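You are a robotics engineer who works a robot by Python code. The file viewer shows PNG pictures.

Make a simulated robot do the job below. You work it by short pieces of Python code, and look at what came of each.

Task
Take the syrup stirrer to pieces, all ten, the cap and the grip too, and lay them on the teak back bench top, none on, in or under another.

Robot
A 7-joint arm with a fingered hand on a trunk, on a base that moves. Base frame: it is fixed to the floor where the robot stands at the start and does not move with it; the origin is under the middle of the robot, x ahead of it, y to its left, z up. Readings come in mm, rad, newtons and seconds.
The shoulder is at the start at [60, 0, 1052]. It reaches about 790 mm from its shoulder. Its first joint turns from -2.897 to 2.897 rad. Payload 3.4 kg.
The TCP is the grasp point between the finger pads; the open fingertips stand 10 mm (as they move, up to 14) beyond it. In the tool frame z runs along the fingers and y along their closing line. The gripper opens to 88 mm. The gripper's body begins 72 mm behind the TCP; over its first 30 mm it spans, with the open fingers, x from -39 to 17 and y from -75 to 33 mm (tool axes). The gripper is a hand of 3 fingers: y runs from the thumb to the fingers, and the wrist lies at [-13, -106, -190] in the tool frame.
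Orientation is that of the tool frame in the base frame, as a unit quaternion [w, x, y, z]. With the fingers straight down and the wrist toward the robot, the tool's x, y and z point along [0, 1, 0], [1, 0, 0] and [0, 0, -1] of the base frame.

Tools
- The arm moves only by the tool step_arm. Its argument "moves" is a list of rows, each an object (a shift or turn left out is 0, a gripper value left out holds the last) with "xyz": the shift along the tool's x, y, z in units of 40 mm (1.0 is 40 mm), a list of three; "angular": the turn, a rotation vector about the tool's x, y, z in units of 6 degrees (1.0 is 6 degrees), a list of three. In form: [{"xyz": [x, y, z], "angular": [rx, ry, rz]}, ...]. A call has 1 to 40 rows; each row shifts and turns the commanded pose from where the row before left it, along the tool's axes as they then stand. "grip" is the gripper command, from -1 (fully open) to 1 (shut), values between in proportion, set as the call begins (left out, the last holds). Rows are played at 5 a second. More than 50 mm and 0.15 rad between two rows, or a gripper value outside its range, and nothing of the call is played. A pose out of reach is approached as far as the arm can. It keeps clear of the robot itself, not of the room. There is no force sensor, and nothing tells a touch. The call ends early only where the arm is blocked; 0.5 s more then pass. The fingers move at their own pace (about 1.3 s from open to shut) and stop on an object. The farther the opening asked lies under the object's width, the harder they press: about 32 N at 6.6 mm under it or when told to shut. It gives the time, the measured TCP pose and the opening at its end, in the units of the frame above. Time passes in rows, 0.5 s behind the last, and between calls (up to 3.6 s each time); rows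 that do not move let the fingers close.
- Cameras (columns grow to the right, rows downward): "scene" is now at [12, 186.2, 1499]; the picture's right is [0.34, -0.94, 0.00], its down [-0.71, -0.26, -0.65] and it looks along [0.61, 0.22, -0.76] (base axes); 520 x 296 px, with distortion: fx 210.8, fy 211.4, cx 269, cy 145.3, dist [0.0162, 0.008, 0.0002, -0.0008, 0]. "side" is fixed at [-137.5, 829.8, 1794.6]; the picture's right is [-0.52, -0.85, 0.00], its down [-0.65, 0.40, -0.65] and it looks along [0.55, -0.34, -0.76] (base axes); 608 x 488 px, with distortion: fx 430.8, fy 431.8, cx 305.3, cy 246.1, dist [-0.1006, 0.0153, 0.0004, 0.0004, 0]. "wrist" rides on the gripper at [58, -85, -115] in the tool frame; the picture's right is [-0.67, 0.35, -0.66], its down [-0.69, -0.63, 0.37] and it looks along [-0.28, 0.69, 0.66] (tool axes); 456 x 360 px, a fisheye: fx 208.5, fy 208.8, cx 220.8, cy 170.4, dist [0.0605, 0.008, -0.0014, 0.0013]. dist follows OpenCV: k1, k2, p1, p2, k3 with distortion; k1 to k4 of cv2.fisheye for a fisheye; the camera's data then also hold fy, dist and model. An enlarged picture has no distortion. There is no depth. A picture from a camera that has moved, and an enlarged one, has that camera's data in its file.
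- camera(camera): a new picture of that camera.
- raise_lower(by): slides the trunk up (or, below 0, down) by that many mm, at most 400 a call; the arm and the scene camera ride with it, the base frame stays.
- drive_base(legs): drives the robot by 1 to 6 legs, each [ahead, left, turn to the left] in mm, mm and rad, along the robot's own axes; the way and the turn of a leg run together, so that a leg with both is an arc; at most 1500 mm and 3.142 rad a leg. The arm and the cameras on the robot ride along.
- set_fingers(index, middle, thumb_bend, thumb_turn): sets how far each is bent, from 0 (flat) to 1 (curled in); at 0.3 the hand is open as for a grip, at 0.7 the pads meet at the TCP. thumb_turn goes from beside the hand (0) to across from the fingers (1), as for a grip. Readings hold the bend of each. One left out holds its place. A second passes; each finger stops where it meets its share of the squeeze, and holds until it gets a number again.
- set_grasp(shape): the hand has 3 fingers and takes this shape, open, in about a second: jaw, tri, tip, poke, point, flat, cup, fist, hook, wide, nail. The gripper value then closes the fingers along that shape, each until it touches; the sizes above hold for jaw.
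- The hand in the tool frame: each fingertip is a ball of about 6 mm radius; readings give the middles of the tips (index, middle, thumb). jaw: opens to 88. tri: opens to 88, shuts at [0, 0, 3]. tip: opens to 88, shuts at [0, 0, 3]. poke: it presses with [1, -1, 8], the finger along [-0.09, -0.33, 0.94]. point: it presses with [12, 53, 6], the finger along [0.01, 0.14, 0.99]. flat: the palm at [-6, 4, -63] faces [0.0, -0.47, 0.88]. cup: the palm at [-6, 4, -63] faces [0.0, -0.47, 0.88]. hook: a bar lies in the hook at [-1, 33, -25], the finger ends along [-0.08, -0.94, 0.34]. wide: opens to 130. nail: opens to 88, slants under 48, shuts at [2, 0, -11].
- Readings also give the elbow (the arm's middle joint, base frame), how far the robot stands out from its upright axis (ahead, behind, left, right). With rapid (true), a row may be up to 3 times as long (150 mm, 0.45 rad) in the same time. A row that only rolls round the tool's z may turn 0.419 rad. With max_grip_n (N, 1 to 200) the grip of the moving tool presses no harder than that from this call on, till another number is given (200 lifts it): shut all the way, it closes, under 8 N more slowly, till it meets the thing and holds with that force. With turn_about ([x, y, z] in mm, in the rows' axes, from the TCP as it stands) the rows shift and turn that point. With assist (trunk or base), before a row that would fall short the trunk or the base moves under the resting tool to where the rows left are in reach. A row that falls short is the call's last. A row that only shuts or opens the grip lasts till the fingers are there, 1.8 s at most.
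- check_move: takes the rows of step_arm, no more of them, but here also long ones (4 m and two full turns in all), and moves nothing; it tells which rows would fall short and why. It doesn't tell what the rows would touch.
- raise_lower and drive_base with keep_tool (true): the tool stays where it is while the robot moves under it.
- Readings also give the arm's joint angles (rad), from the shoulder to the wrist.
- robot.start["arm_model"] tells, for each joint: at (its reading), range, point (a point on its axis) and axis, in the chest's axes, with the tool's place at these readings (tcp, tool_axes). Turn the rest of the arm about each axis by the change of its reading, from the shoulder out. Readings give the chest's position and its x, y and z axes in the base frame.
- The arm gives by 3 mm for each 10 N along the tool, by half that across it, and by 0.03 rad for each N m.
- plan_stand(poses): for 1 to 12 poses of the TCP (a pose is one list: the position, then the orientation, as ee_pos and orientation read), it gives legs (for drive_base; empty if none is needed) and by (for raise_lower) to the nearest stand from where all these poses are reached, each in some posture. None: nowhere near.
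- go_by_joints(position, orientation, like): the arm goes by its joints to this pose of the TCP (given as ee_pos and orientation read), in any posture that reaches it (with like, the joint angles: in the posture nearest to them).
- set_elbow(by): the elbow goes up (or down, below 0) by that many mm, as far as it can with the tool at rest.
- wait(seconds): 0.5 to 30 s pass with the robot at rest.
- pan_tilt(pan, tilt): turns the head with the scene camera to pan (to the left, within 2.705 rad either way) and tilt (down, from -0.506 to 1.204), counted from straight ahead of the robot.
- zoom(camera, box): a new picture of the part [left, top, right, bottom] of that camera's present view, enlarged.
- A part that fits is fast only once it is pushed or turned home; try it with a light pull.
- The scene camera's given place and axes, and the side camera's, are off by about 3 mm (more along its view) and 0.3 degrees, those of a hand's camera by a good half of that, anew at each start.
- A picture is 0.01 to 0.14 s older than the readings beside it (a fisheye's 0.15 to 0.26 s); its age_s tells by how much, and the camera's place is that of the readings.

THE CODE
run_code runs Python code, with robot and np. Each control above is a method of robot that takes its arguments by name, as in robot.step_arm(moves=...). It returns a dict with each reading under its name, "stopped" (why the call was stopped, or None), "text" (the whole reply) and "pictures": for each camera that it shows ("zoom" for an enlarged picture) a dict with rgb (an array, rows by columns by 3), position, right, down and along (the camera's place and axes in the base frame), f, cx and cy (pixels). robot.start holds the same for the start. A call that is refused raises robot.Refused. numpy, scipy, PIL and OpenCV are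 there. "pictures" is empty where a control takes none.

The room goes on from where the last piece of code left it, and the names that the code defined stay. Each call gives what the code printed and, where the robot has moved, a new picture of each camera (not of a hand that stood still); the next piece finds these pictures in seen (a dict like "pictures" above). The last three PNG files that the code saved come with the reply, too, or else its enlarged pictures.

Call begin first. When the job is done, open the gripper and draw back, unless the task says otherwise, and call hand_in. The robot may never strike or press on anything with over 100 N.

Request:
begin()

```text
The code runs in /workdir/runs/start0.
time_s: 0.0
ee_pos: [346.0, 312.5, 1116.7]
orientation: [0.001, 0.707, 0.707, 0.0]
gripper_width: 87.6
shape: jaw
bend: [0.3, 0.3, 0.3, 0.97]
fingertips: [[4.6, 49.2, 1.7], [-8.6, 50.1, 3.4], [0.5, -50.0, 0.4]]
joint angles: [-0.998, 0.007, 0.028, 1.689, -0.6, 1.148, 1.194]
elbow: [78.5, 30.6, 1312.3]
trunk travel left (down, up): [-525.0, 65.0]
robot x, y, heading: [-0.3, 3.1, 0.002]
stands out: [410.0, 245.0, 389.0, 236.0]
chest position: [-0.9, 0.7, 1051.2]
chest axes: [[1.0, 0.0, 0.0006], [0.0, 1.0, -0.001], [-0.0006, 0.001, 1.0]]
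head pan, tilt: [0.351, 0.859]
at 0 s; pictures: scene, wrist, side
```

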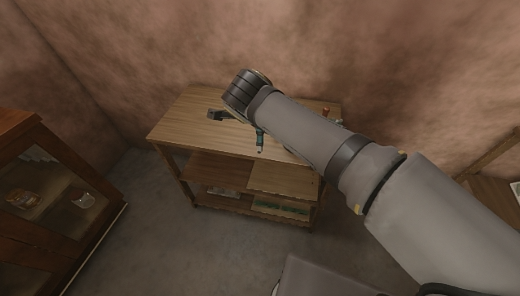

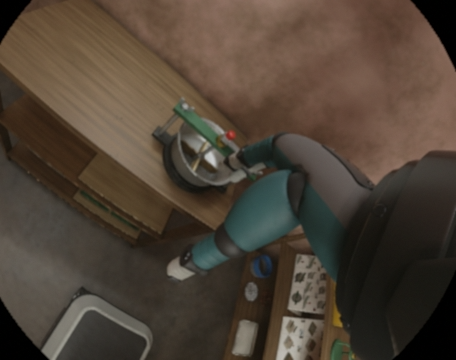

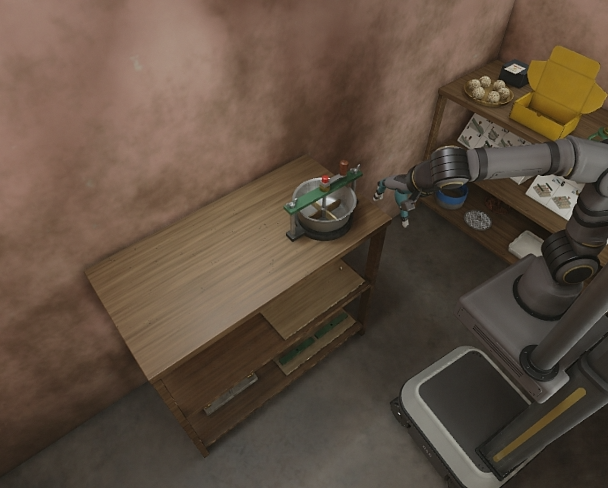

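```python
print(robot.start.keys())
for k,v in robot.start['pictures'].items():
    print(k,{a:b for a,b in v.items() if a!='rgb'})
print(robot.start['arm_model'])
r=robot.zoom(camera='side',box=[275,150,375,250])
print(r['text'])
r2=robot.zoom(camera='wrist',box=[145,90,265,200])
print(r2['text'])
```

```text
dict_keys(['stopped', 'text', 'time_s', 'ee_pos', 'orientation', 'gripper_width', 'shape', 'bend', 'fingertips', 'joint angles', 'elbow', 'trunk travel left (down, up)', 'robot x, y, heading', 'stands out', 'chest position', 'chest axes', 'head pan, tilt', 'pictures', 'arm_model'])
scene {'position': array([  12. ,  186.2, 1499. ]), 'right': array([ 0.3442, -0.9389,  0.0011]), 'down': array([-0.71  , -0.2611, -0.6541]), 'along': array([ 0.6144,  0.2244, -0.7564]), 'f': 210.8, 'cx': 269.0, 'cy': 145.3, 'fy': 211.4, 'dist': array([ 0.0162,  0.008 ,  0.0002, -0.0008,  0.    ]), 'model': 'radial', 'age_s': 0.019}
wrist {'position': array([ 259.9,  369.9, 1232.7]), 'right': array([ 0.3484, -0.6697,  0.6559]), 'down': array([-0.6294, -0.6856, -0.3657]), 'along': array([ 0.6946, -0.2854, -0.6603]), 'f': 208.5, 'cx': 220.8, 'cy': 170.4, 'fy': 208.8, 'dist': array([ 0.0605,  0.008 , -0.0014,  0.0013]), 'model': 'fisheye', 'age_s': 0.181}
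side {'position': array([-137.5,  829.8, 1794.6]), 'right': array([-0.5242, -0.8516,  0.    ]), 'down': array([-0.6473,  0.3984, -0.6498]), 'along': array([ 0.5534, -0.3406, -0.7601]), 'f': 430.8, 'cx': 305.3, 'cy': 246.1, 'fy': 431.8, 'dist': array([-0.1006,  0.0153,  0.0004,  0.0004,  0.    ]), 'model': 'radial', 'age_s': 0.077}
{'at': [-0.99763, 0.00733, 0.02793, 1.68983, -0.5997, 1.14808, 1.19433], 'range': [[-2.86234, 2.86234], [-1.46608, 2.05949], [-2.56563, 2.56563], [0.03491, 2.56563], [-2.86234, 2.86234], [-2.00713, 2.00713], [-3.00197, 3.00197]], 'point': [[60.6, -0.9, -153.2], [60.7, -1.0, 0.3], [61.0, -0.6, 78.4], [79.6, 29.6, 260.5], [133.0, 117.6, 282.0], [241.7, 296.7, 255.5], [283.8, 296.8, 199.5]], 'axis': [[-0.0006, 0.001, -1.0], [-0.8401, 0.5424, 0.001], [0.0046, 0.0051, 1.0], [-0.8549, 0.5188, 0.0012], [0.5145, 0.8482, -0.1255], [-0.7431, 0.3681, -0.5589], [0.6013, 0.0007, -0.799]], 'slides': [False, False, False, False, False, False, False], 'tcp': [347.5, 309.6, 65.6], 'tool_axes': [[0.0, 1.0, 0.0009], [1.0, 0.0, -0.0006], [-0.0006, 0.0009, -1.0]]}
4.84 times; it has an f, cx and cy of its own
3.54 times; it has an f, cx and cy of its own
at 0 s; pictures: 002_zoom.png, 003_zoom.png
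```

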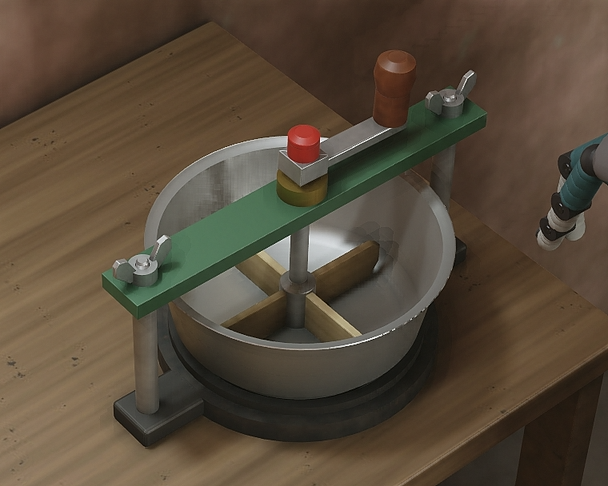

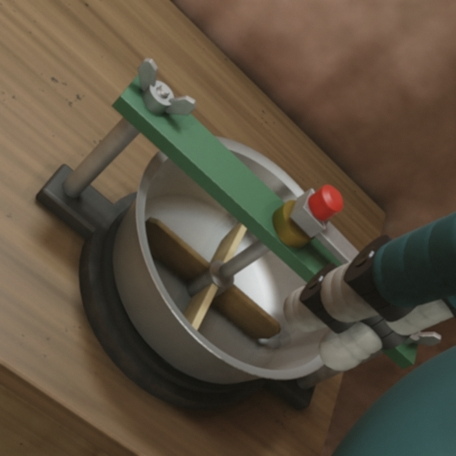

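```python
import numpy as np, cv2
from PIL import Image, ImageDraw
from scipy.spatial.transform import Rotation as Ro
np.set_printoptions(precision=3,suppress=True,linewidth=160)
def ray(p,u,v):
    fx=p['f'];fy=p.get('fy',fx)
    K=np.array([[fx,0,p['cx']],[0,fy,p['cy']],[0,0,1.]])
    pt=np.array([[[u,v]]],float)
    if 'dist' in p and p.get('model')=='fisheye':
        x,y=cv2.fisheye.undistortPoints(pt,K,np.array(p['dist'],float))[0,0]
    elif 'dist' in p and p['dist'] is not None:
        x,y=cv2.undistortPoints(pt,K,np.array(p['dist'],float))[0,0]
    else:
        x=(u-p['cx'])/fx;y=(v-p['cy'])/fy
    d=x*np.array(p['right'])+y*np.array(p['down'])+np.array(p['along'])
    return np.array(p['position'],float),d/np.linalg.norm(d)
def proj(p,X):
    X=np.atleast_2d(np.array(X,float))-p['position']
    c=np.stack([X@p['right'],X@p['down'],X@p['along']],1)
    fx=p['f'];fy=p.get('fy',fx)
    K=np.array([[fx,0,p['cx']],[0,fy,p['cy']],[0,0,1.]])
    if p.get('model')=='fisheye' and 'dist' in p:
        o,_=cv2.fisheye.projectPoints(c.reshape(-1,1,3),np.zeros(3),np.zeros(3),K,np.array(p['dist'],float))
    else:
        o,_=cv2.projectPoints(c.reshape(-1,1,3),np.zeros(3),np.zeros(3),K,np.array(p.get('dist',np.zeros(5)),float))
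    return o.reshape(-1,2)
def tri(*obs):
    A=np.zeros((3,3));b=np.zeros(3);L=[]
    for p,u,v in obs:
        o,d=ray(p,u,v);M=np.eye(3)-np.outer(d,d);A+=M;b+=M@o;L.append((o,M))
    X=np.linalg.solve(A,b)
    return X,[round(float(np.linalg.norm(M@(X-o))),1) for o,M in L]
def onz(p,u,v,z):
    o,d=ray(p,u,v);return o+d*(z-o[2])/d[2]
zs=r['pictures']['zoom'];zw=r2['pictures']['zoom']
print({a:b for a,b in zs.items() if a!='rgb'})
for n,a,b in [('cap top',(303,132),(329,197)),('nutL top',(143,260),(162,92)),('postL foot',(147,408),(73,190)),('hub',(298,285),(222,272)),('bridge corner',(103,275),(138,77)),('bridge corner2',(137,305),(113,104))]:
    print(n,tri((zs,*a),(zw,*b)))
S=robot.start['pictures']
for n,a,b in [('front left corner',(151,379),(146,137)),('back left',(84,270),(188,87))]:
    print(n,tri((S['side'],*a),(S['scene'],*b)))
```

```text
{'position': array([-137.5,  829.8, 1794.6]), 'right': array([-0.524, -0.852,  0.   ]), 'down': array([-0.647,  0.398, -0.65 ]), 'along': array([ 0.553, -0.341, -0.76 ]), 'f': 2084.4, 'cx': 207.6, 'cy': 467.5, 'age_s': 0.077}
cap top (array([663.131, 270.389, 961.751]), [4.1, 4.1])
nutL top (array([647.239, 391.935, 930.362]), [2.6, 2.6])
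postL foot (array([648.877, 391.551, 801.485]), [0.1, 0.1])
hub (array([653.216, 274.579, 847.906]), [0.0, 0.0])
bridge corner (array([664.941, 409.912, 911.302]), [3.5, 3.5])
bridge corner2 (array([629.296, 406.532, 912.557]), [4.8, 4.8])
front left corner (array([429.842, 930.188, 796.927]), [6.1, 6.1])
back left (array([855.597, 996.518, 788.56 ]), [6.2, 6.2])
at 0 s; pictures: none, as the robot has not moved
```

```python
for n,a in [('FL',(151,379)),('BL',(84,270)),('BR',(306,155)),('FR',(392,219))]:
    print(n,onz(S['side'],*a,790))
print(onz(zs,213,22,790))
for n,a in [('leg FL',(205,455)),('legFR',(361,333)),('base corner',(391,403)),('shelf leg',(421,200))]:
    print(n,onz(S['side'],*a,0))
r=robot.zoom(camera='side',box=[60,120,460,480])
r=robot.zoom(camera='side',box=[300,155,380,215])
r=robot.zoom(camera='side',box=[270,185,350,249])
```

```text
FL [426.692 930.828 790.   ]
BL [862.808 996.173 790.   ]
BR [975.923 141.461 790.   ]
FR [544.591  78.447 790.   ]
[978.961 137.732 790.   ]
leg FL [453.138 932.79    0.   ]
legFR [575.617  83.677   0.   ]
base corner [235.976 173.775   0.   ]
shelf leg [1113.719 -767.12     0.   ]
at 0 s; pictures: 004_zoom.png, 005_zoom.png, 006_zoom.png
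```

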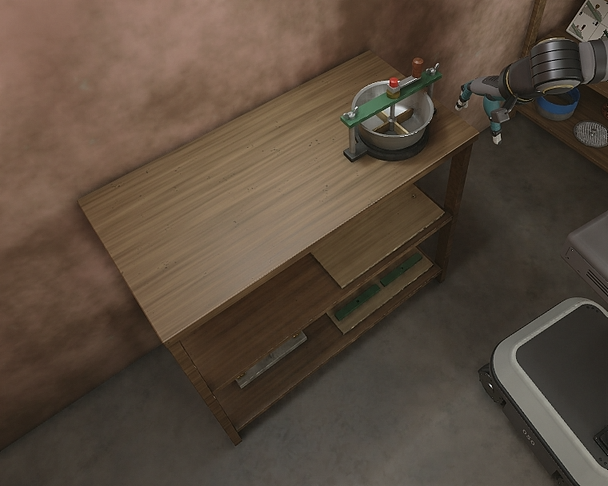

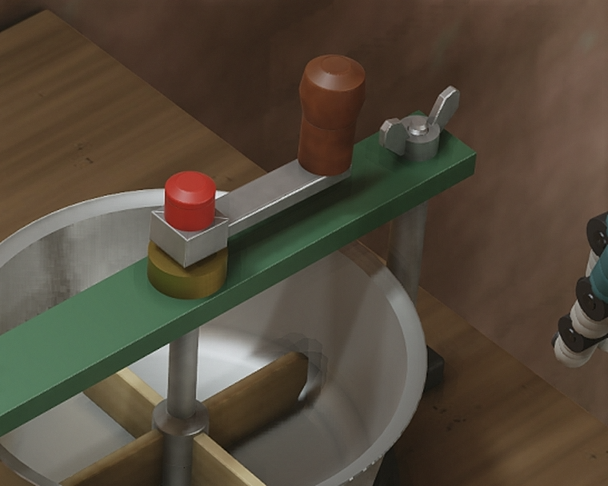

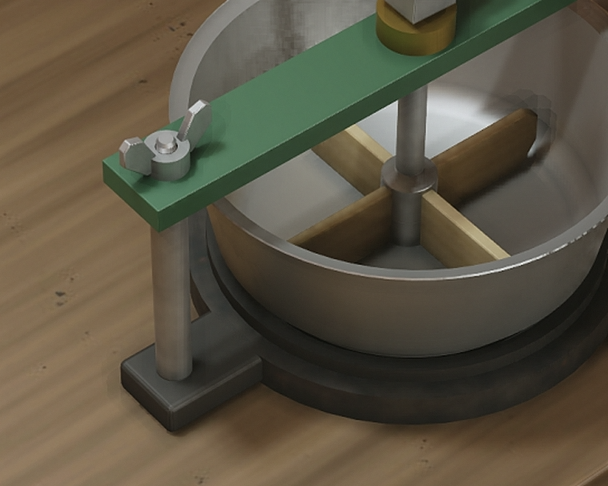

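```python
ims=[]
for pan in [1.3,2.4,-0.6,-1.6,-2.5]:
    r=robot.pan_tilt(pan=pan,tilt=0.6)
    p=r['pictures'].get('scene')
    if p is None: p=robot.camera(camera='scene')['pictures']['scene']
    ims.append(p['rgb'])
r=robot.pan_tilt(pan=0.35,tilt=0.85)
print(r['text'])
ims.append(r['pictures']['scene']['rgb'])
Image.fromarray(np.vstack([np.hstack(ims[:2]),np.hstack(ims[2:4]),np.hstack(ims[4:6])])).save('around.png')
```

```text
time_s: 12.5
ee_pos: [346.2, 312.2, 1116.8]
orientation: [0.002, 0.707, 0.707, 0.0]
gripper_width: 87.6
shape: jaw
bend: [0.3, 0.3, 0.3, 0.97]
fingertips: [[4.6, 49.2, 1.7], [-8.6, 50.1, 3.4], [0.5, -50.0, 0.4]]
joint angles: [-0.997, 0.007, 0.028, 1.689, -0.6, 1.148, 1.194]
elbow: [78.5, 30.6, 1312.3]
trunk travel left (down, up): [-525.0, 65.0]
robot x, y, heading: [-0.3, 3.1, 0.002]
stands out: [410.0, 245.0, 389.0, 236.0]
chest position: [-0.9, 0.7, 1051.2]
chest axes: [[1.0, 0.0, 0.0006], [0.0, 1.0, -0.001], [-0.0006, 0.001, 1.0]]
head pan, tilt: [0.351, 0.85]
Traceback (most recent call last):
  File "code4", line 10, in <module>
    ims.append(r['pictures']['scene']['rgb'])
               ~~~~~~~~~~~~~^^^^^^^^^
KeyError: 'scene'
at 13 s; pictures: scene, wrist, side
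```

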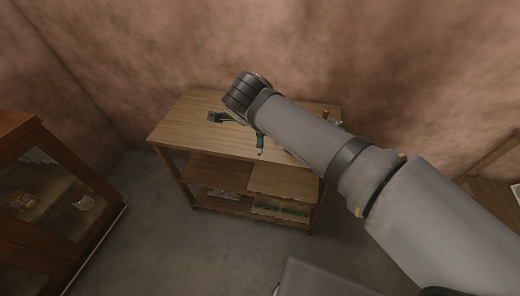

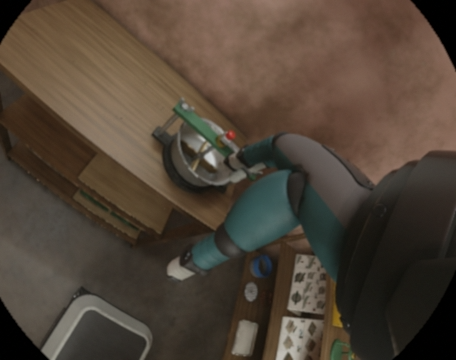

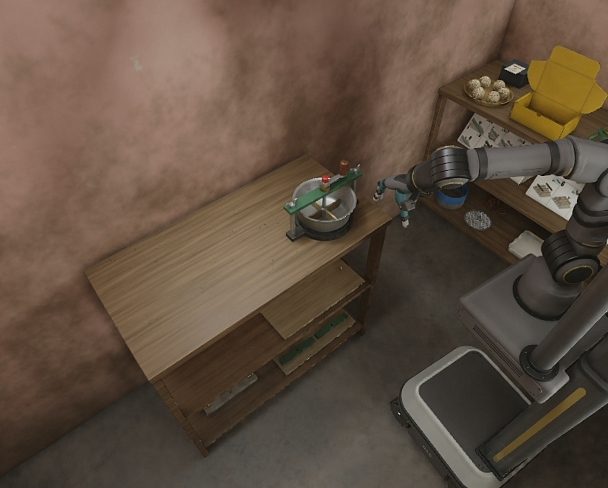

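```python
ims.append(seen['scene']['rgb'])
Image.fromarray(np.vstack([np.hstack(ims[:2]),np.hstack(ims[2:4]),np.hstack(ims[4:6])])).save('around.png')
```

```text
at 13 s; pictures: around.png
```

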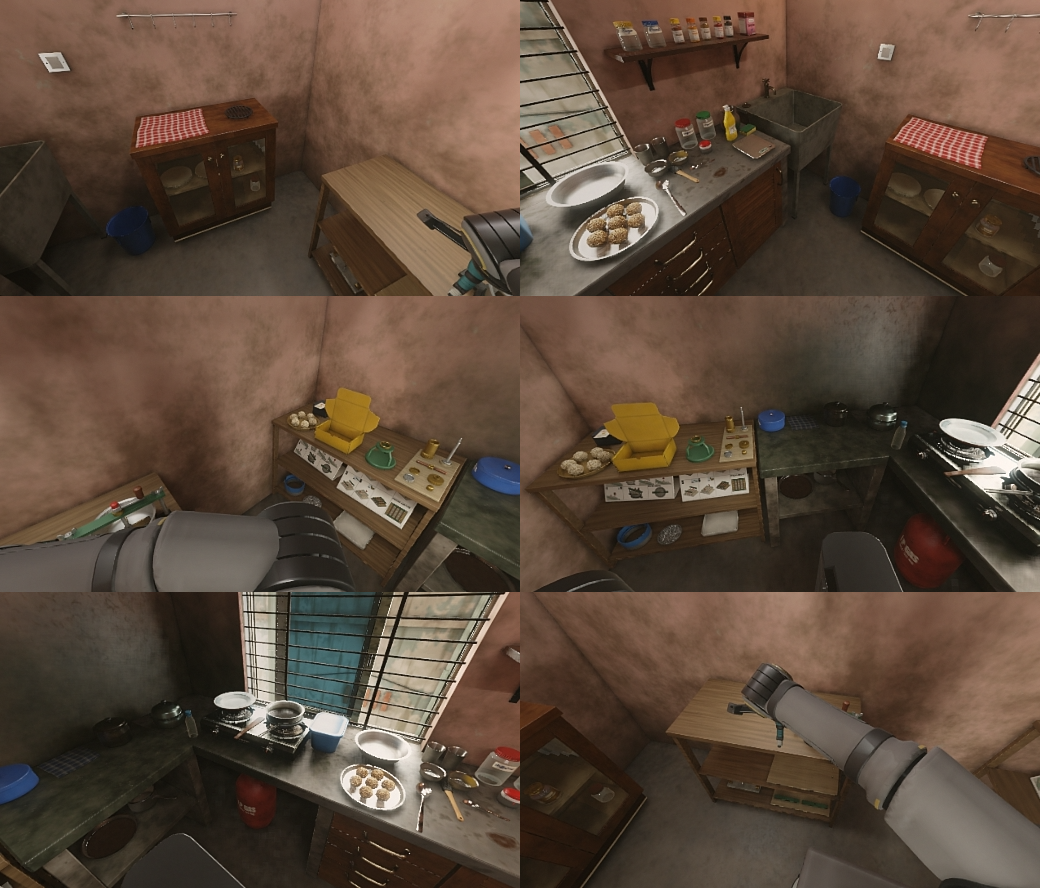

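```python
robot.pan_tilt(pan=-1.3,tilt=0.7)
r=robot.camera(camera='scene')
Image.fromarray(r['pictures']['scene']['rgb']).save('a.png')
z1=robot.zoom(camera='side',box=[450,105,550,190])['pictures']['zoom']
z2=robot.zoom(camera='side',box=[510,160,600,230])['pictures']['zoom']
Image.fromarray(z1['rgb']).save('b.png');Image.fromarray(z2['rgb']).save('c.png')
```

```text
at 15 s; pictures: scene, wrist, side, a.png, b.png, c.png
```

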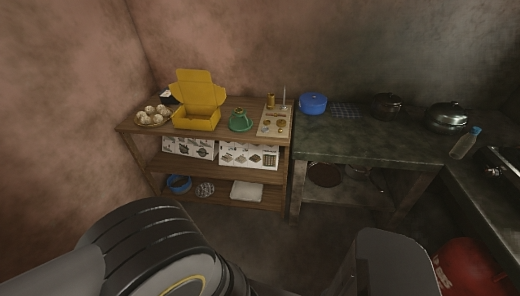

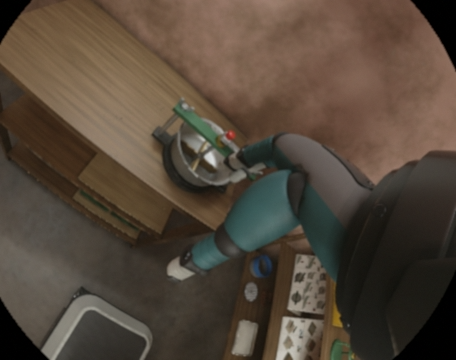

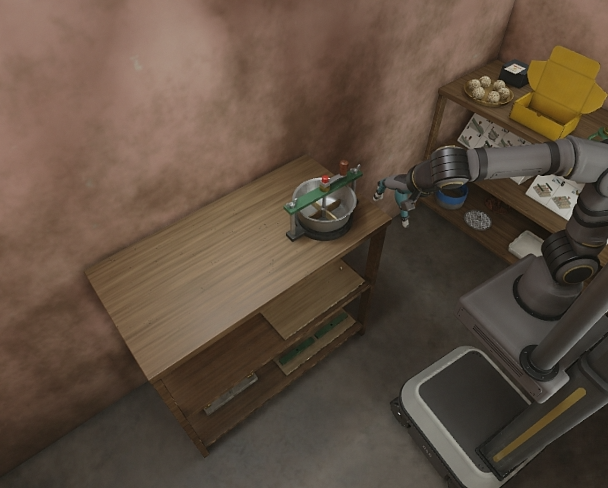

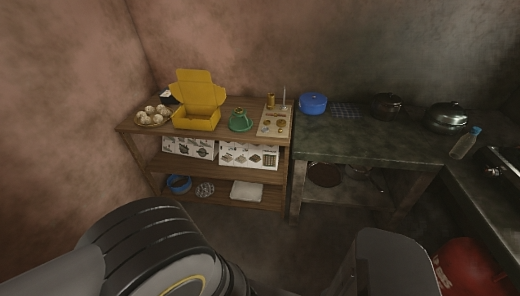

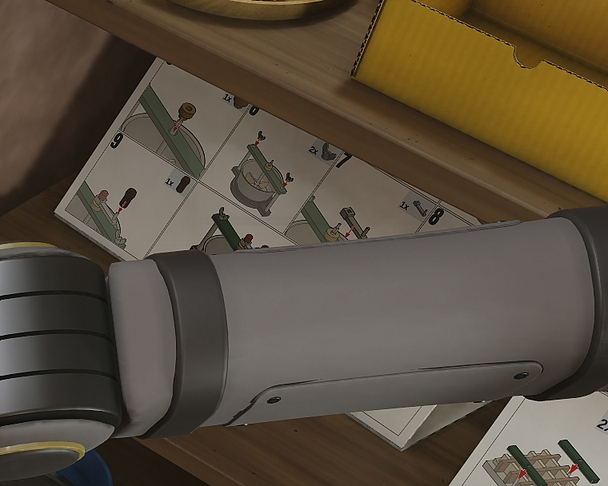

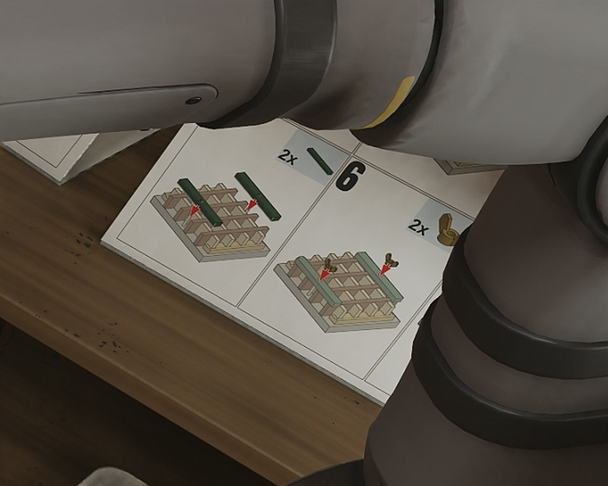

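```python
z1=robot.zoom(camera='scene',box=[150,125,230,170])['pictures']['zoom']
Image.fromarray(z1['rgb']).resize((1040,592),Image.LANCZOS).save('b.png')
print(tri((seen['scene'],162,150),(seen['side'],459,140)))
```

```text
(array([1041.032, -849.499,  465.56 ]), [8.3, 8.3])
at 15 s; pictures: b.png
```

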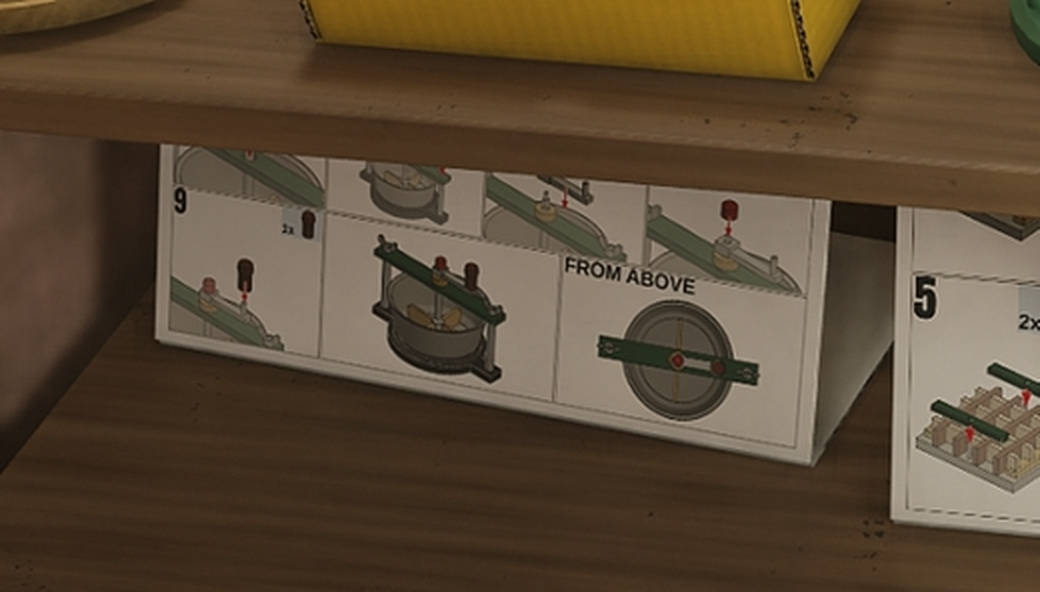

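```python
r=robot.raise_lower(by=-400)
robot.pan_tilt(pan=-0.85,tilt=0.42)
p=robot.camera(camera='scene')['pictures']['scene']
print(r['text'])
print(proj(p,[[1041,-849,465],[700,-900,465]]))
```

```text
time_s: 20.2
ee_pos: [346.5, 312.4, 716.6]
orientation: [0.002, 0.707, 0.707, 0.0]
gripper_width: 87.7
shape: jaw
bend: [0.3, 0.3, 0.3, 0.97]
fingertips: [[4.6, 49.2, 1.7], [-8.6, 50.1, 3.4], [0.5, -50.0, 0.4]]
joint angles: [-1.018, 0.007, 0.009, 1.688, -0.6, 1.15, 1.194]
elbow: [80.0, 30.9, 908.5]
trunk travel left (down, up): [-125.0, 465.0]
robot x, y, heading: [-0.3, 3.1, 0.002]
stands out: [410.0, 245.0, 389.0, 236.0]
chest position: [-0.4, 0.6, 650.8]
chest axes: [[1.0, 0.0, 0.0006], [0.0, 1.0, -0.0009], [-0.0006, 0.0009, 1.0]]
head pan, tilt: [-1.3, 0.7]
[[246.332 151.798]
 [288.056 164.244]]
at 22 s; pictures: scene, wrist, side
```

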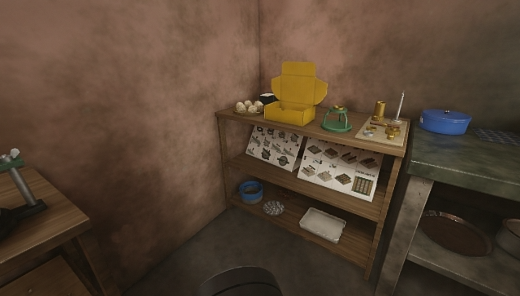

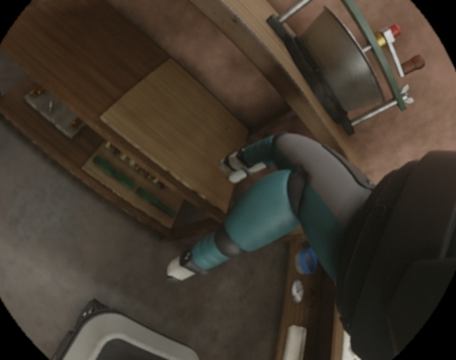

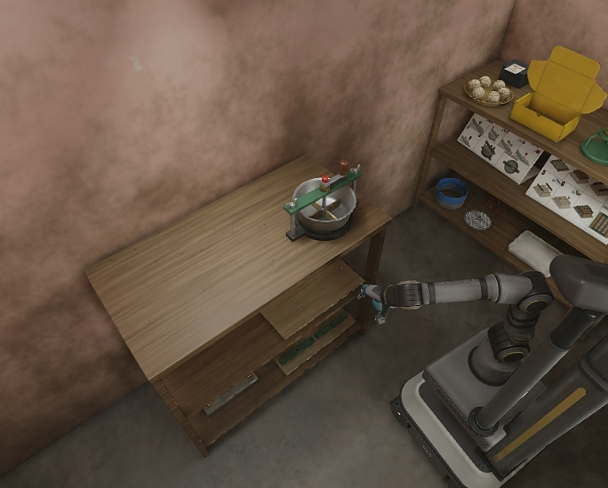

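```python
z1=robot.zoom(camera='scene',box=[235,120,315,175])['pictures']['zoom']
Image.fromarray(z1['rgb']).resize((1040,592),Image.LANCZOS).save('a.png')
zw_low=robot.zoom(camera='wrist',box=[300,0,440,140])['pictures']['zoom']
Image.fromarray(zw_low['rgb']).save('b.png')
robot.pan_tilt(pan=0.13,tilt=0.33)
p=robot.camera(camera='scene')['pictures']['scene']
c=proj(p,[655,272,890])[0];print(c)
zh_low=robot.zoom(camera='scene',box=[int(c[0]-60),int(c[1]-36),int(c[0]+60),int(c[1]+40)])['pictures']['zoom']
Image.fromarray(zh_low['rgb']).resize((zh_low['rgb'].shape[1]*2,zh_low['rgb'].shape[0]*2),Image.LANCZOS).save('c.png')
```

```text
[262.745 156.463]
at 23 s; pictures: scene, wrist, side, a.png, b.png, c.png
```

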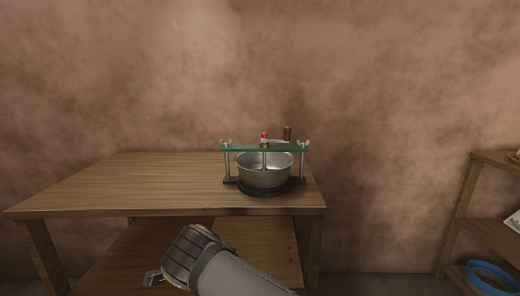

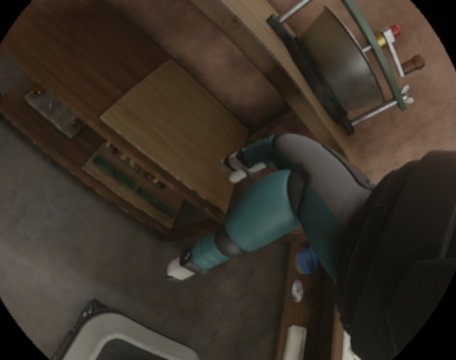

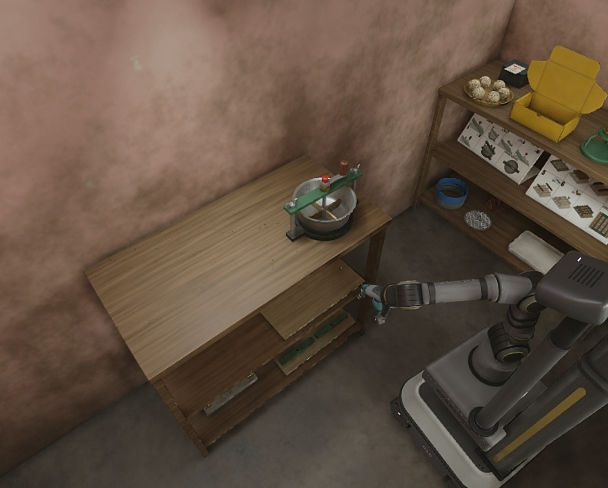

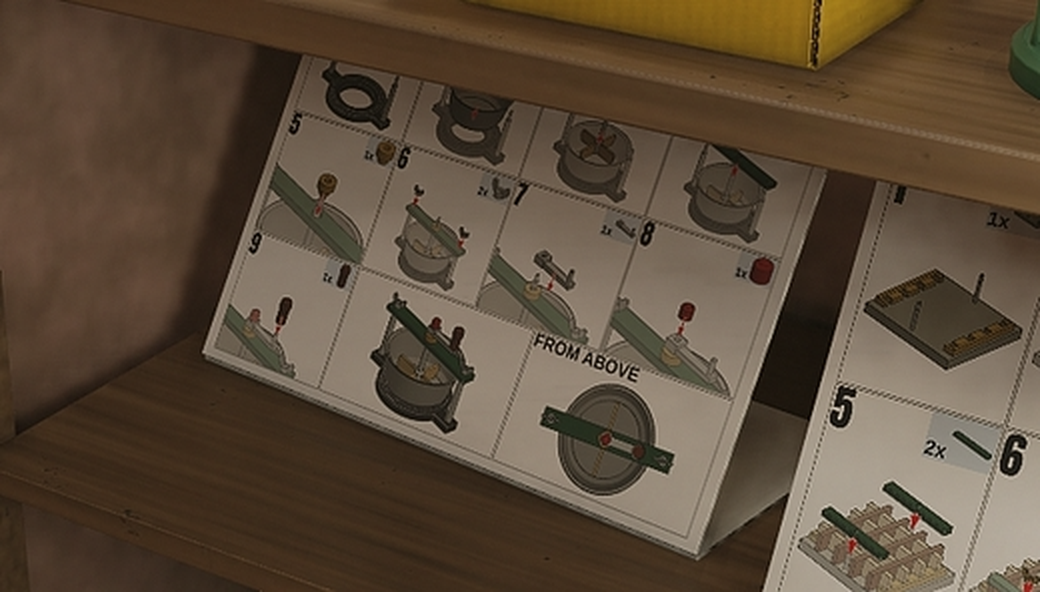

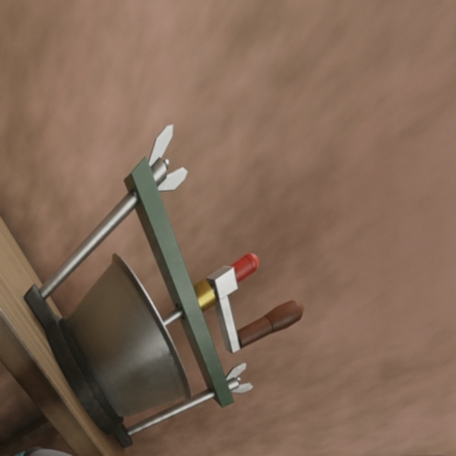

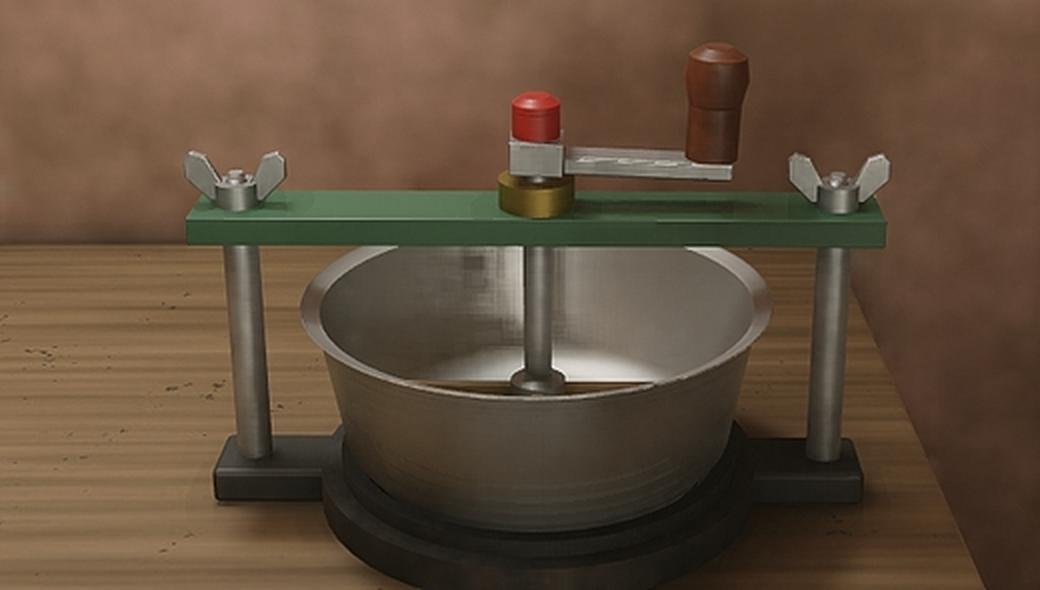

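```python
def save(p,name,k=1):
    a=p['rgb'] if isinstance(p,dict) else p
    im=Image.fromarray(a)
    if k!=1: im=im.resize((int(im.width*k),int(im.height*k)),Image.LANCZOS)
    im.save(name)
z1=robot.zoom(camera='side',box=[455,108,545,182])['pictures']['zoom']
save(z1,'a.png',2)
zh2=robot.zoom(camera='scene',box=[222,116,309,166])['pictures']['zoom']
save(zh2,'b.png',2)
zs2=robot.zoom(camera='side',box=[272,155,372,245])['pictures']['zoom']
save(zs2,'c.png',2)
```

```text
at 23 s; pictures: a.png, b.png, c.png
```

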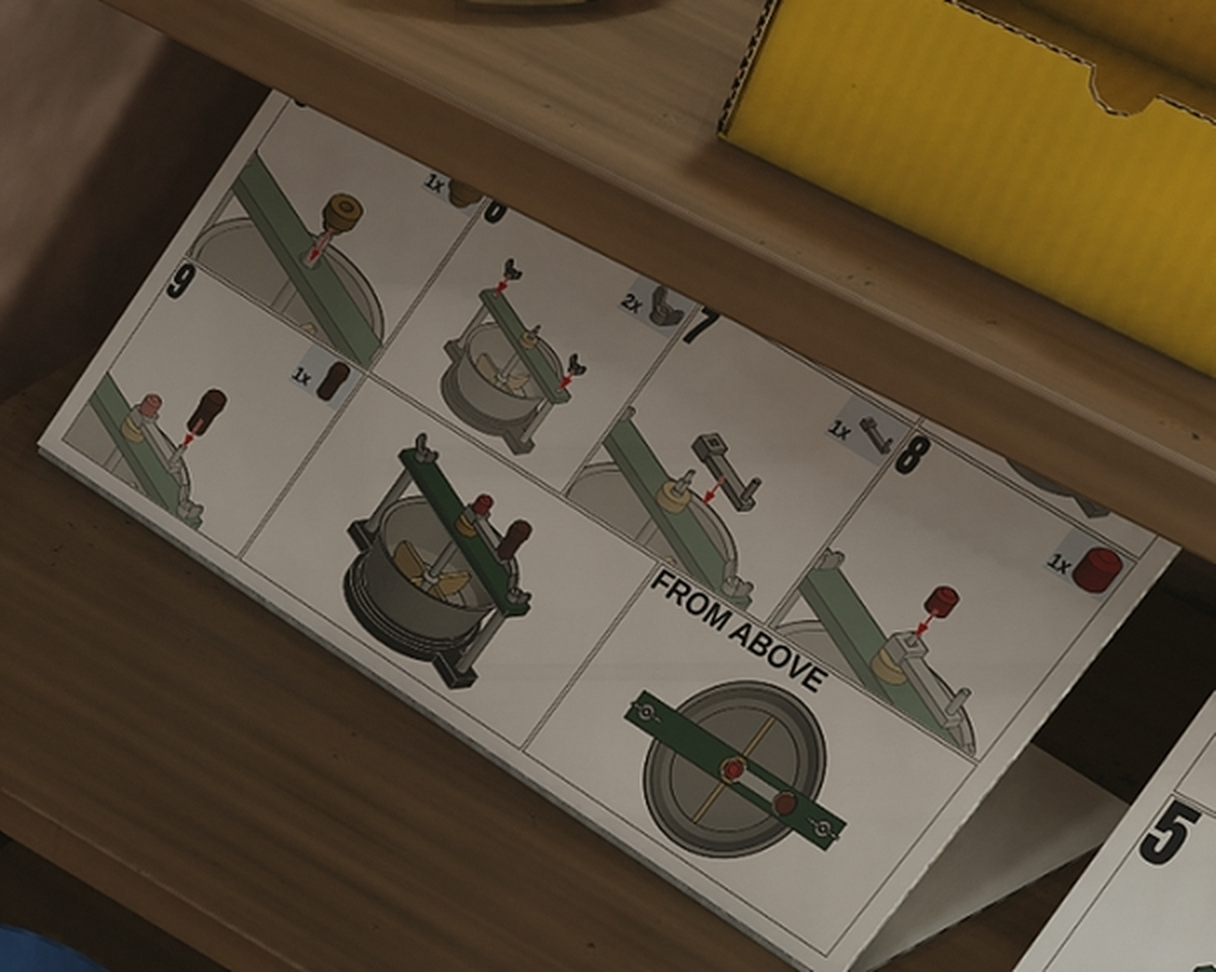

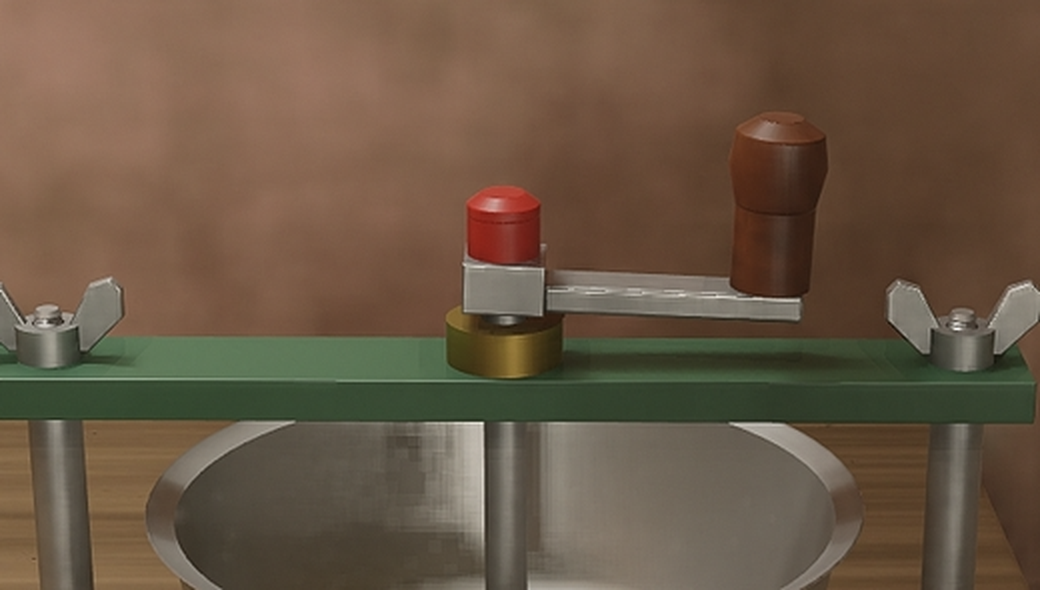

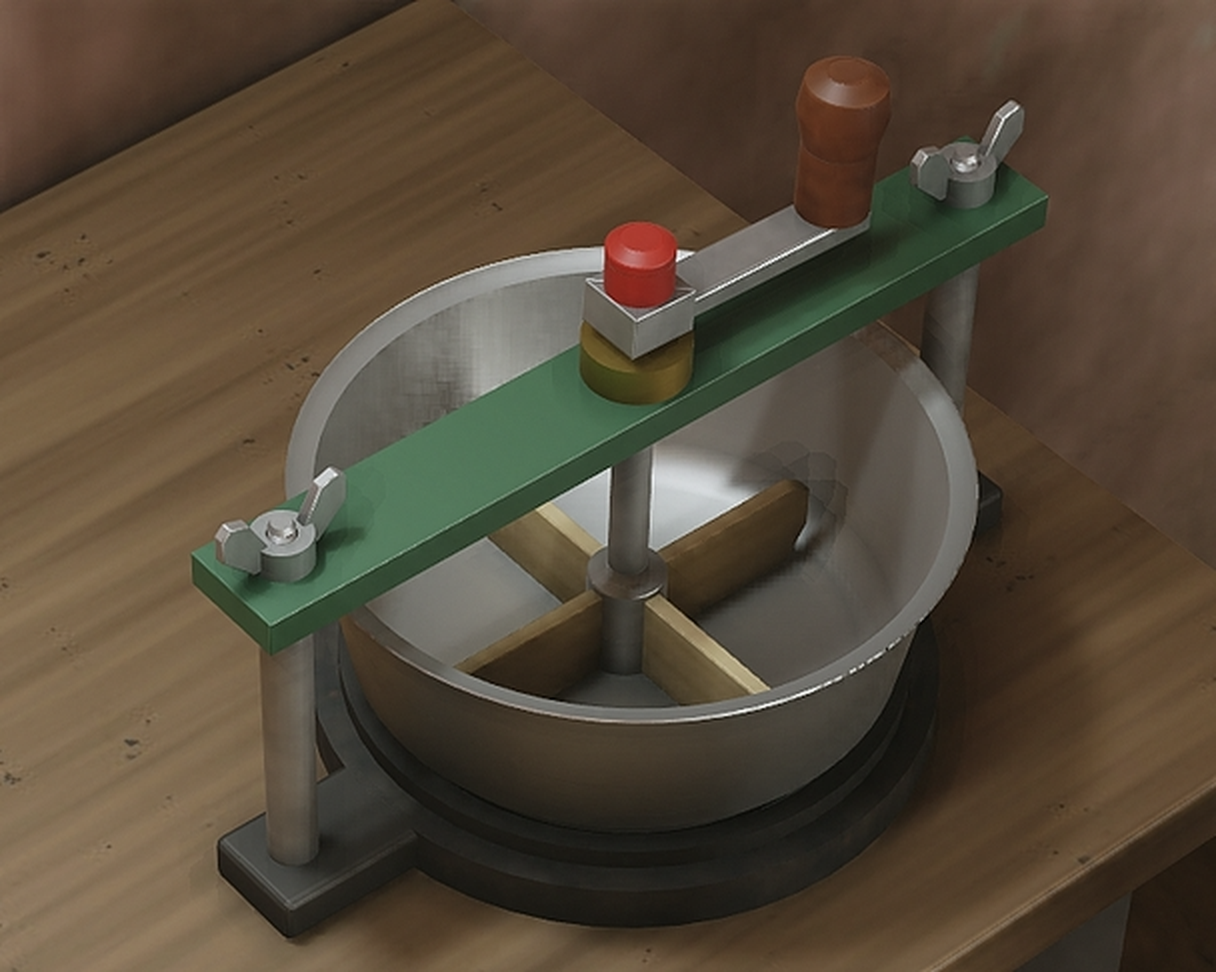

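```python
def h(U,V,k=2): return ((U+0.5)/k-0.5,(V+0.5)/k-0.5)
pts={'cap top':((503,191),(641,236)),'grip top':((782,118),(845,69)),'studL top':((48,310),(281,523)),'studR top':((963,315),(965,151)),
'bridge FR top':((1034,382),(1048,197)),'bridge FR bot':((1034,423),(1046,222)),'hub FL top':((463,267),(636,320)),'hub FL bot':((464,313),(634,360)),'hub FR top':((544,268),(694,292)),
'crank end top front':((802,298),(870,215))}
for n,(a,b) in pts.items(): print(n,tri((zh2,*h(*a)),(zs2,*h(*b))))
pts={'bridge FL top':((187,222),(271,626)),'bridge FL bot':((187,245),(272,654)),'foot FL bot':((217,502),(290,938)),'foot FL top':((215,475),(289,905)),'studL':((236,173),(281,523)),'postL foot':((256,452),(293,850)),'hub paddle':((538,378),(628,572))}
for n,(a,b) in pts.items(): print(n,tri((zh_low,*h(*a)),(zs2,*h(*b))))
d=np.linalg.norm(np.array([655,272,940])-zh2['position']);print('mm/px2',d/zh2['f']/2, d/zh_low['f']/2)
```

```text
cap top (array([662.415, 268.748, 968.461]), [0.7, 0.7])
grip top (array([672.068, 196.049, 988.444]), [0.5, 0.5])
studL top (array([648.831, 391.33 , 934.087]), [1.2, 1.2])
studR top (array([676.843, 146.14 , 934.835]), [0.4, 0.4])
bridge FR top (array([659.294, 127.7  , 922.597]), [0.7, 0.7])
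bridge FR bot (array([660.415, 126.519, 911.21 ]), [0.1, 0.1])
hub FL top (array([650.633, 277.527, 950.878]), [0.5, 0.5])
hub FL bot (array([650.021, 277.768, 937.8  ]), [1.2, 1.2])
hub FR top (array([652.896, 256.701, 950.362]), [1.0, 1.0])
crank end top front (array([662.773, 189.566, 941.472]), [1.4, 1.4])
bridge FL top (array([629.521, 406.295, 919.205]), [0.9, 0.9])
bridge FL bot (array([628.703, 406.757, 909.579]), [0.9, 0.9])
foot FL bot (array([630.117, 403.459, 791.208]), [1.4, 1.4])
foot FL top (array([630.519, 403.259, 804.387]), [0.9, 0.9])
studL (array([648.71 , 391.403, 934.2  ]), [1.2, 1.2])
postL foot (array([647.953, 391.39 , 806.083]), [2.0, 2.0])
hub paddle (array([660.899, 268.874, 843.403]), [1.6, 1.6])
mm/px2 0.265697849263408 0.4037508315266702
at 23 s; pictures: none, as the robot has not moved
```

```python
st=robot.raise_lower(by=400)
robot.pan_tilt(pan=0.13,tilt=0.85)
R0=np.array([[0,1,0],[1,0,0],[0,0,-1.]]).T
def Rz(a): return Ro.from_rotvec([0,0,a]).as_matrix()
def Ryaw(a): return Rz(a)@R0
def q2R(q): return Ro.from_quat([q[1],q[2],q[3],q[0]]).as_matrix()
def R2q(R):
    q=Ro.from_matrix(R).as_quat();return [float(q[3]),float(q[0]),float(q[1]),float(q[2])]
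AM=robot.start['arm_model']
at=np.array(AM['at']);rng=np.array(AM['range']);PT=np.array(AM['point']);AX=np.array(AM['axis']);AX/=np.linalg.norm(AX,axis=1)[:,None]
def fk(q):
    R=np.eye(3);t=np.zeros(3);P=[];A=[]
    for i in range(7):
        P.append(R@PT[i]+t);A.append(R@AX[i])
        Ri=Ro.from_rotvec(AX[i]*(q[i]-at[i])).as_matrix()
        t=t+R@(PT[i]-Ri@PT[i]);R=R@Ri
    return R@np.array(AM['tcp'])+t,R@np.array(AM['tool_axes']).T,np.array(P),np.array(A)
def ik(p,Rt,q0,it=60):
    q=np.array(q0,float)
    mid=rng.mean(1);half=(rng[:,1]-rng[:,0])/2
    for k in range(it):
        x,R,P,A=fk(q)
        e=np.r_[(p-x)/300,Ro.from_matrix(Rt@R.T).as_rotvec()]
        J=np.vstack([np.cross(A,x-P).T/300,A.T])
        Jp=J.T@np.linalg.inv(J@J.T+1e-4*np.eye(6))
        g=-((q-mid)/half)**7*0.3 if k<it-10 else np.zeros(7)
        dq=Jp@e+(np.eye(7)-Jp@J)@g
        dq*=min(1,0.3/max(1e-9,abs(dq).max()))
        q=np.clip(q+dq,rng[:,0],rng[:,1])
    x,R,P,A=fk(q)
    return q,np.linalg.norm(p-x),np.linalg.norm(Ro.from_matrix(Rt@R.T).as_rotvec())
print(fk(at)[:2])
for X,Y,Z in [(450,0,-120),(520,0,-120),(580,0,-120),(520,-150,-120),(520,0,-180),(450,0,-180),(520,0,-40)]:
    out=[]
    q0,_,_=ik(np.array([X,Y,Z]),Ryaw(0),at)
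    for sg in (1,-1):
        q=q0.copy();a=0
        while abs(a)<3.3:
            qn,e,er=ik(np.array([X,Y,Z]),Ryaw(a+sg*0.15),q,20)
            if e>2 or er>0.01 or abs(qn-q).max()>0.7: break
            a+=sg*0.15;q=qn
        out.append((round(np.degrees(a)),q.round(2)))
    print((X,Y,Z),q0.round(2),out)
```

```text
(array([347.5, 309.6,  65.6]), array([[ 0.   ,  1.   , -0.001],
       [ 1.   ,  0.   ,  0.001],
       [ 0.001, -0.001, -1.   ]]))
(450, 0, -120) [-1.07  0.01 -1.12  2.33  0.23  0.16 -0.25] [(0, array([-1.07,  0.01, -1.12,  2.33,  0.23,  0.16, -0.25])), (0, array([-1.07,  0.01, -1.12,  2.33,  0.23,  0.16, -0.25]))]
(520, 0, -120) [-0.29  0.25 -0.35  2.04  0.43  0.24 -0.41] [(146, array([ 0.32,  1.15,  0.69,  0.69, -0.2 ,  1.93, -2.4 ])), (-155, array([-0.41,  1.16, -0.86,  0.75,  0.41,  1.99,  2.51]))]
(580, 0, -120) [-0.15  0.44 -0.21  1.76  0.32  0.32 -0.28] [(103, array([ 0.32,  1.19,  0.53,  0.54,  0.13,  1.67, -1.86])), (-120, array([-0.32,  1.34, -0.92,  0.33,  0.32,  1.93,  2.04]))]
(520, -150, -120) [-1.73 -0.77 -1.88  1.88 -1.01  0.5   0.29] [(112, array([-2.44, -1.32, -2.  ,  0.53, -0.52,  1.93, -2.08])), (-146, array([-2.64, -1.15, -2.22,  0.83, -1.12,  2.01,  2.63]))]
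(520, 0, -180) [ 0.13  0.39  0.1   2.07 -0.3   0.04  0.25] [(172, array([ 0.23,  1.32,  0.8 ,  0.6 , -0.57,  2.  , -2.78])), (-172, array([-0.31,  1.31, -0.83,  0.65,  0.61,  2.  ,  2.81]))]
(450, 0, -180) [-0.33  0.2  -0.38  2.36 -0.95 -0.1   0.96] [(198, array([-0.79,  1.25, -1.23,  1.36, -2.42, -1.8 , -0.77])), (-198, array([-0.59,  1.17, -1.1 ,  1.32,  0.89,  1.89,  2.91]))]
(520, 0, -40) [-0.69  0.13 -0.77  1.93  0.25  0.48 -0.23] [(129, array([ 0.3 ,  0.95,  0.43,  0.69,  0.17,  1.95, -2.18])), (-138, array([-0.49,  1.02, -0.91,  0.76,  0.22,  2.  ,  2.19]))]
at 30 s; pictures: scene, wrist, side
```

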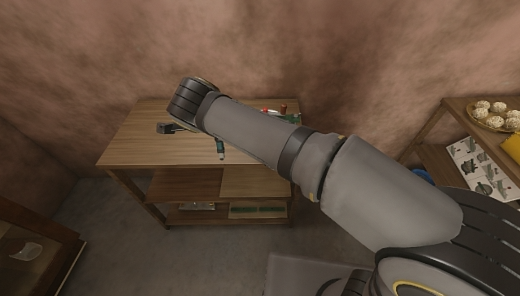

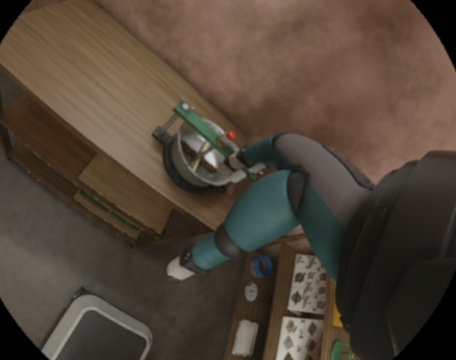

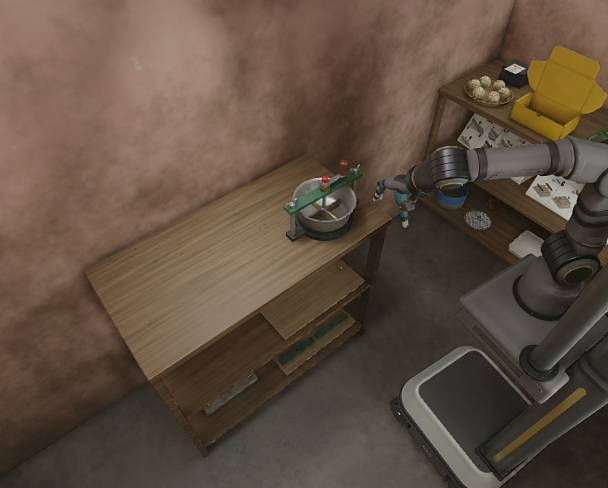

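```python
def brief(s):
    print('t',s['time_s'],'pos',s['ee_pos'],'w',s['gripper_width'],'stop',s['stopped'],'q',s['joint angles'])
st=robot.drive_base(legs=[[120,280,0],[0,0,0.112]])
print(st['text'])
st=robot.raise_lower(by=40)
st=robot.pan_tilt(pan=-0.2,tilt=0.85)
brief(st)
```

```text
time_s: 32.8
ee_pos: [432.3, 622.8, 1116.9]
orientation: [0.002, 0.669, 0.743, 0.0]
gripper_width: 87.7
shape: jaw
bend: [0.3, 0.3, 0.3, 0.97]
fingertips: [[4.6, 49.2, 1.7], [-8.6, 50.1, 3.4], [0.5, -50.0, 0.4]]
joint angles: [-1.019, 0.007, 0.007, 1.689, -0.6, 1.15, 1.194]
elbow: [194.2, 314.9, 1310.5]
trunk travel left (down, up): [-525.0, 65.0]
robot x, y, heading: [122.5, 274.5, 0.1]
stands out: [410.0, 279.0, 389.0, 277.0]
chest position: [120.4, 279.1, 1051.1]
chest axes: [[0.9945, 0.1047, 0.0005], [-0.1047, 0.9945, -0.0008], [-0.0006, 0.0008, 1.0]]
head pan, tilt: [0.129, 0.85]
t 35.1 pos [431.6, 623.7, 1155.4] w 87.7 stop None q [-1.023, 0.007, 0.003, 1.681, -0.599, 1.155, 1.19]
at 35 s; pictures: scene, wrist, side
```

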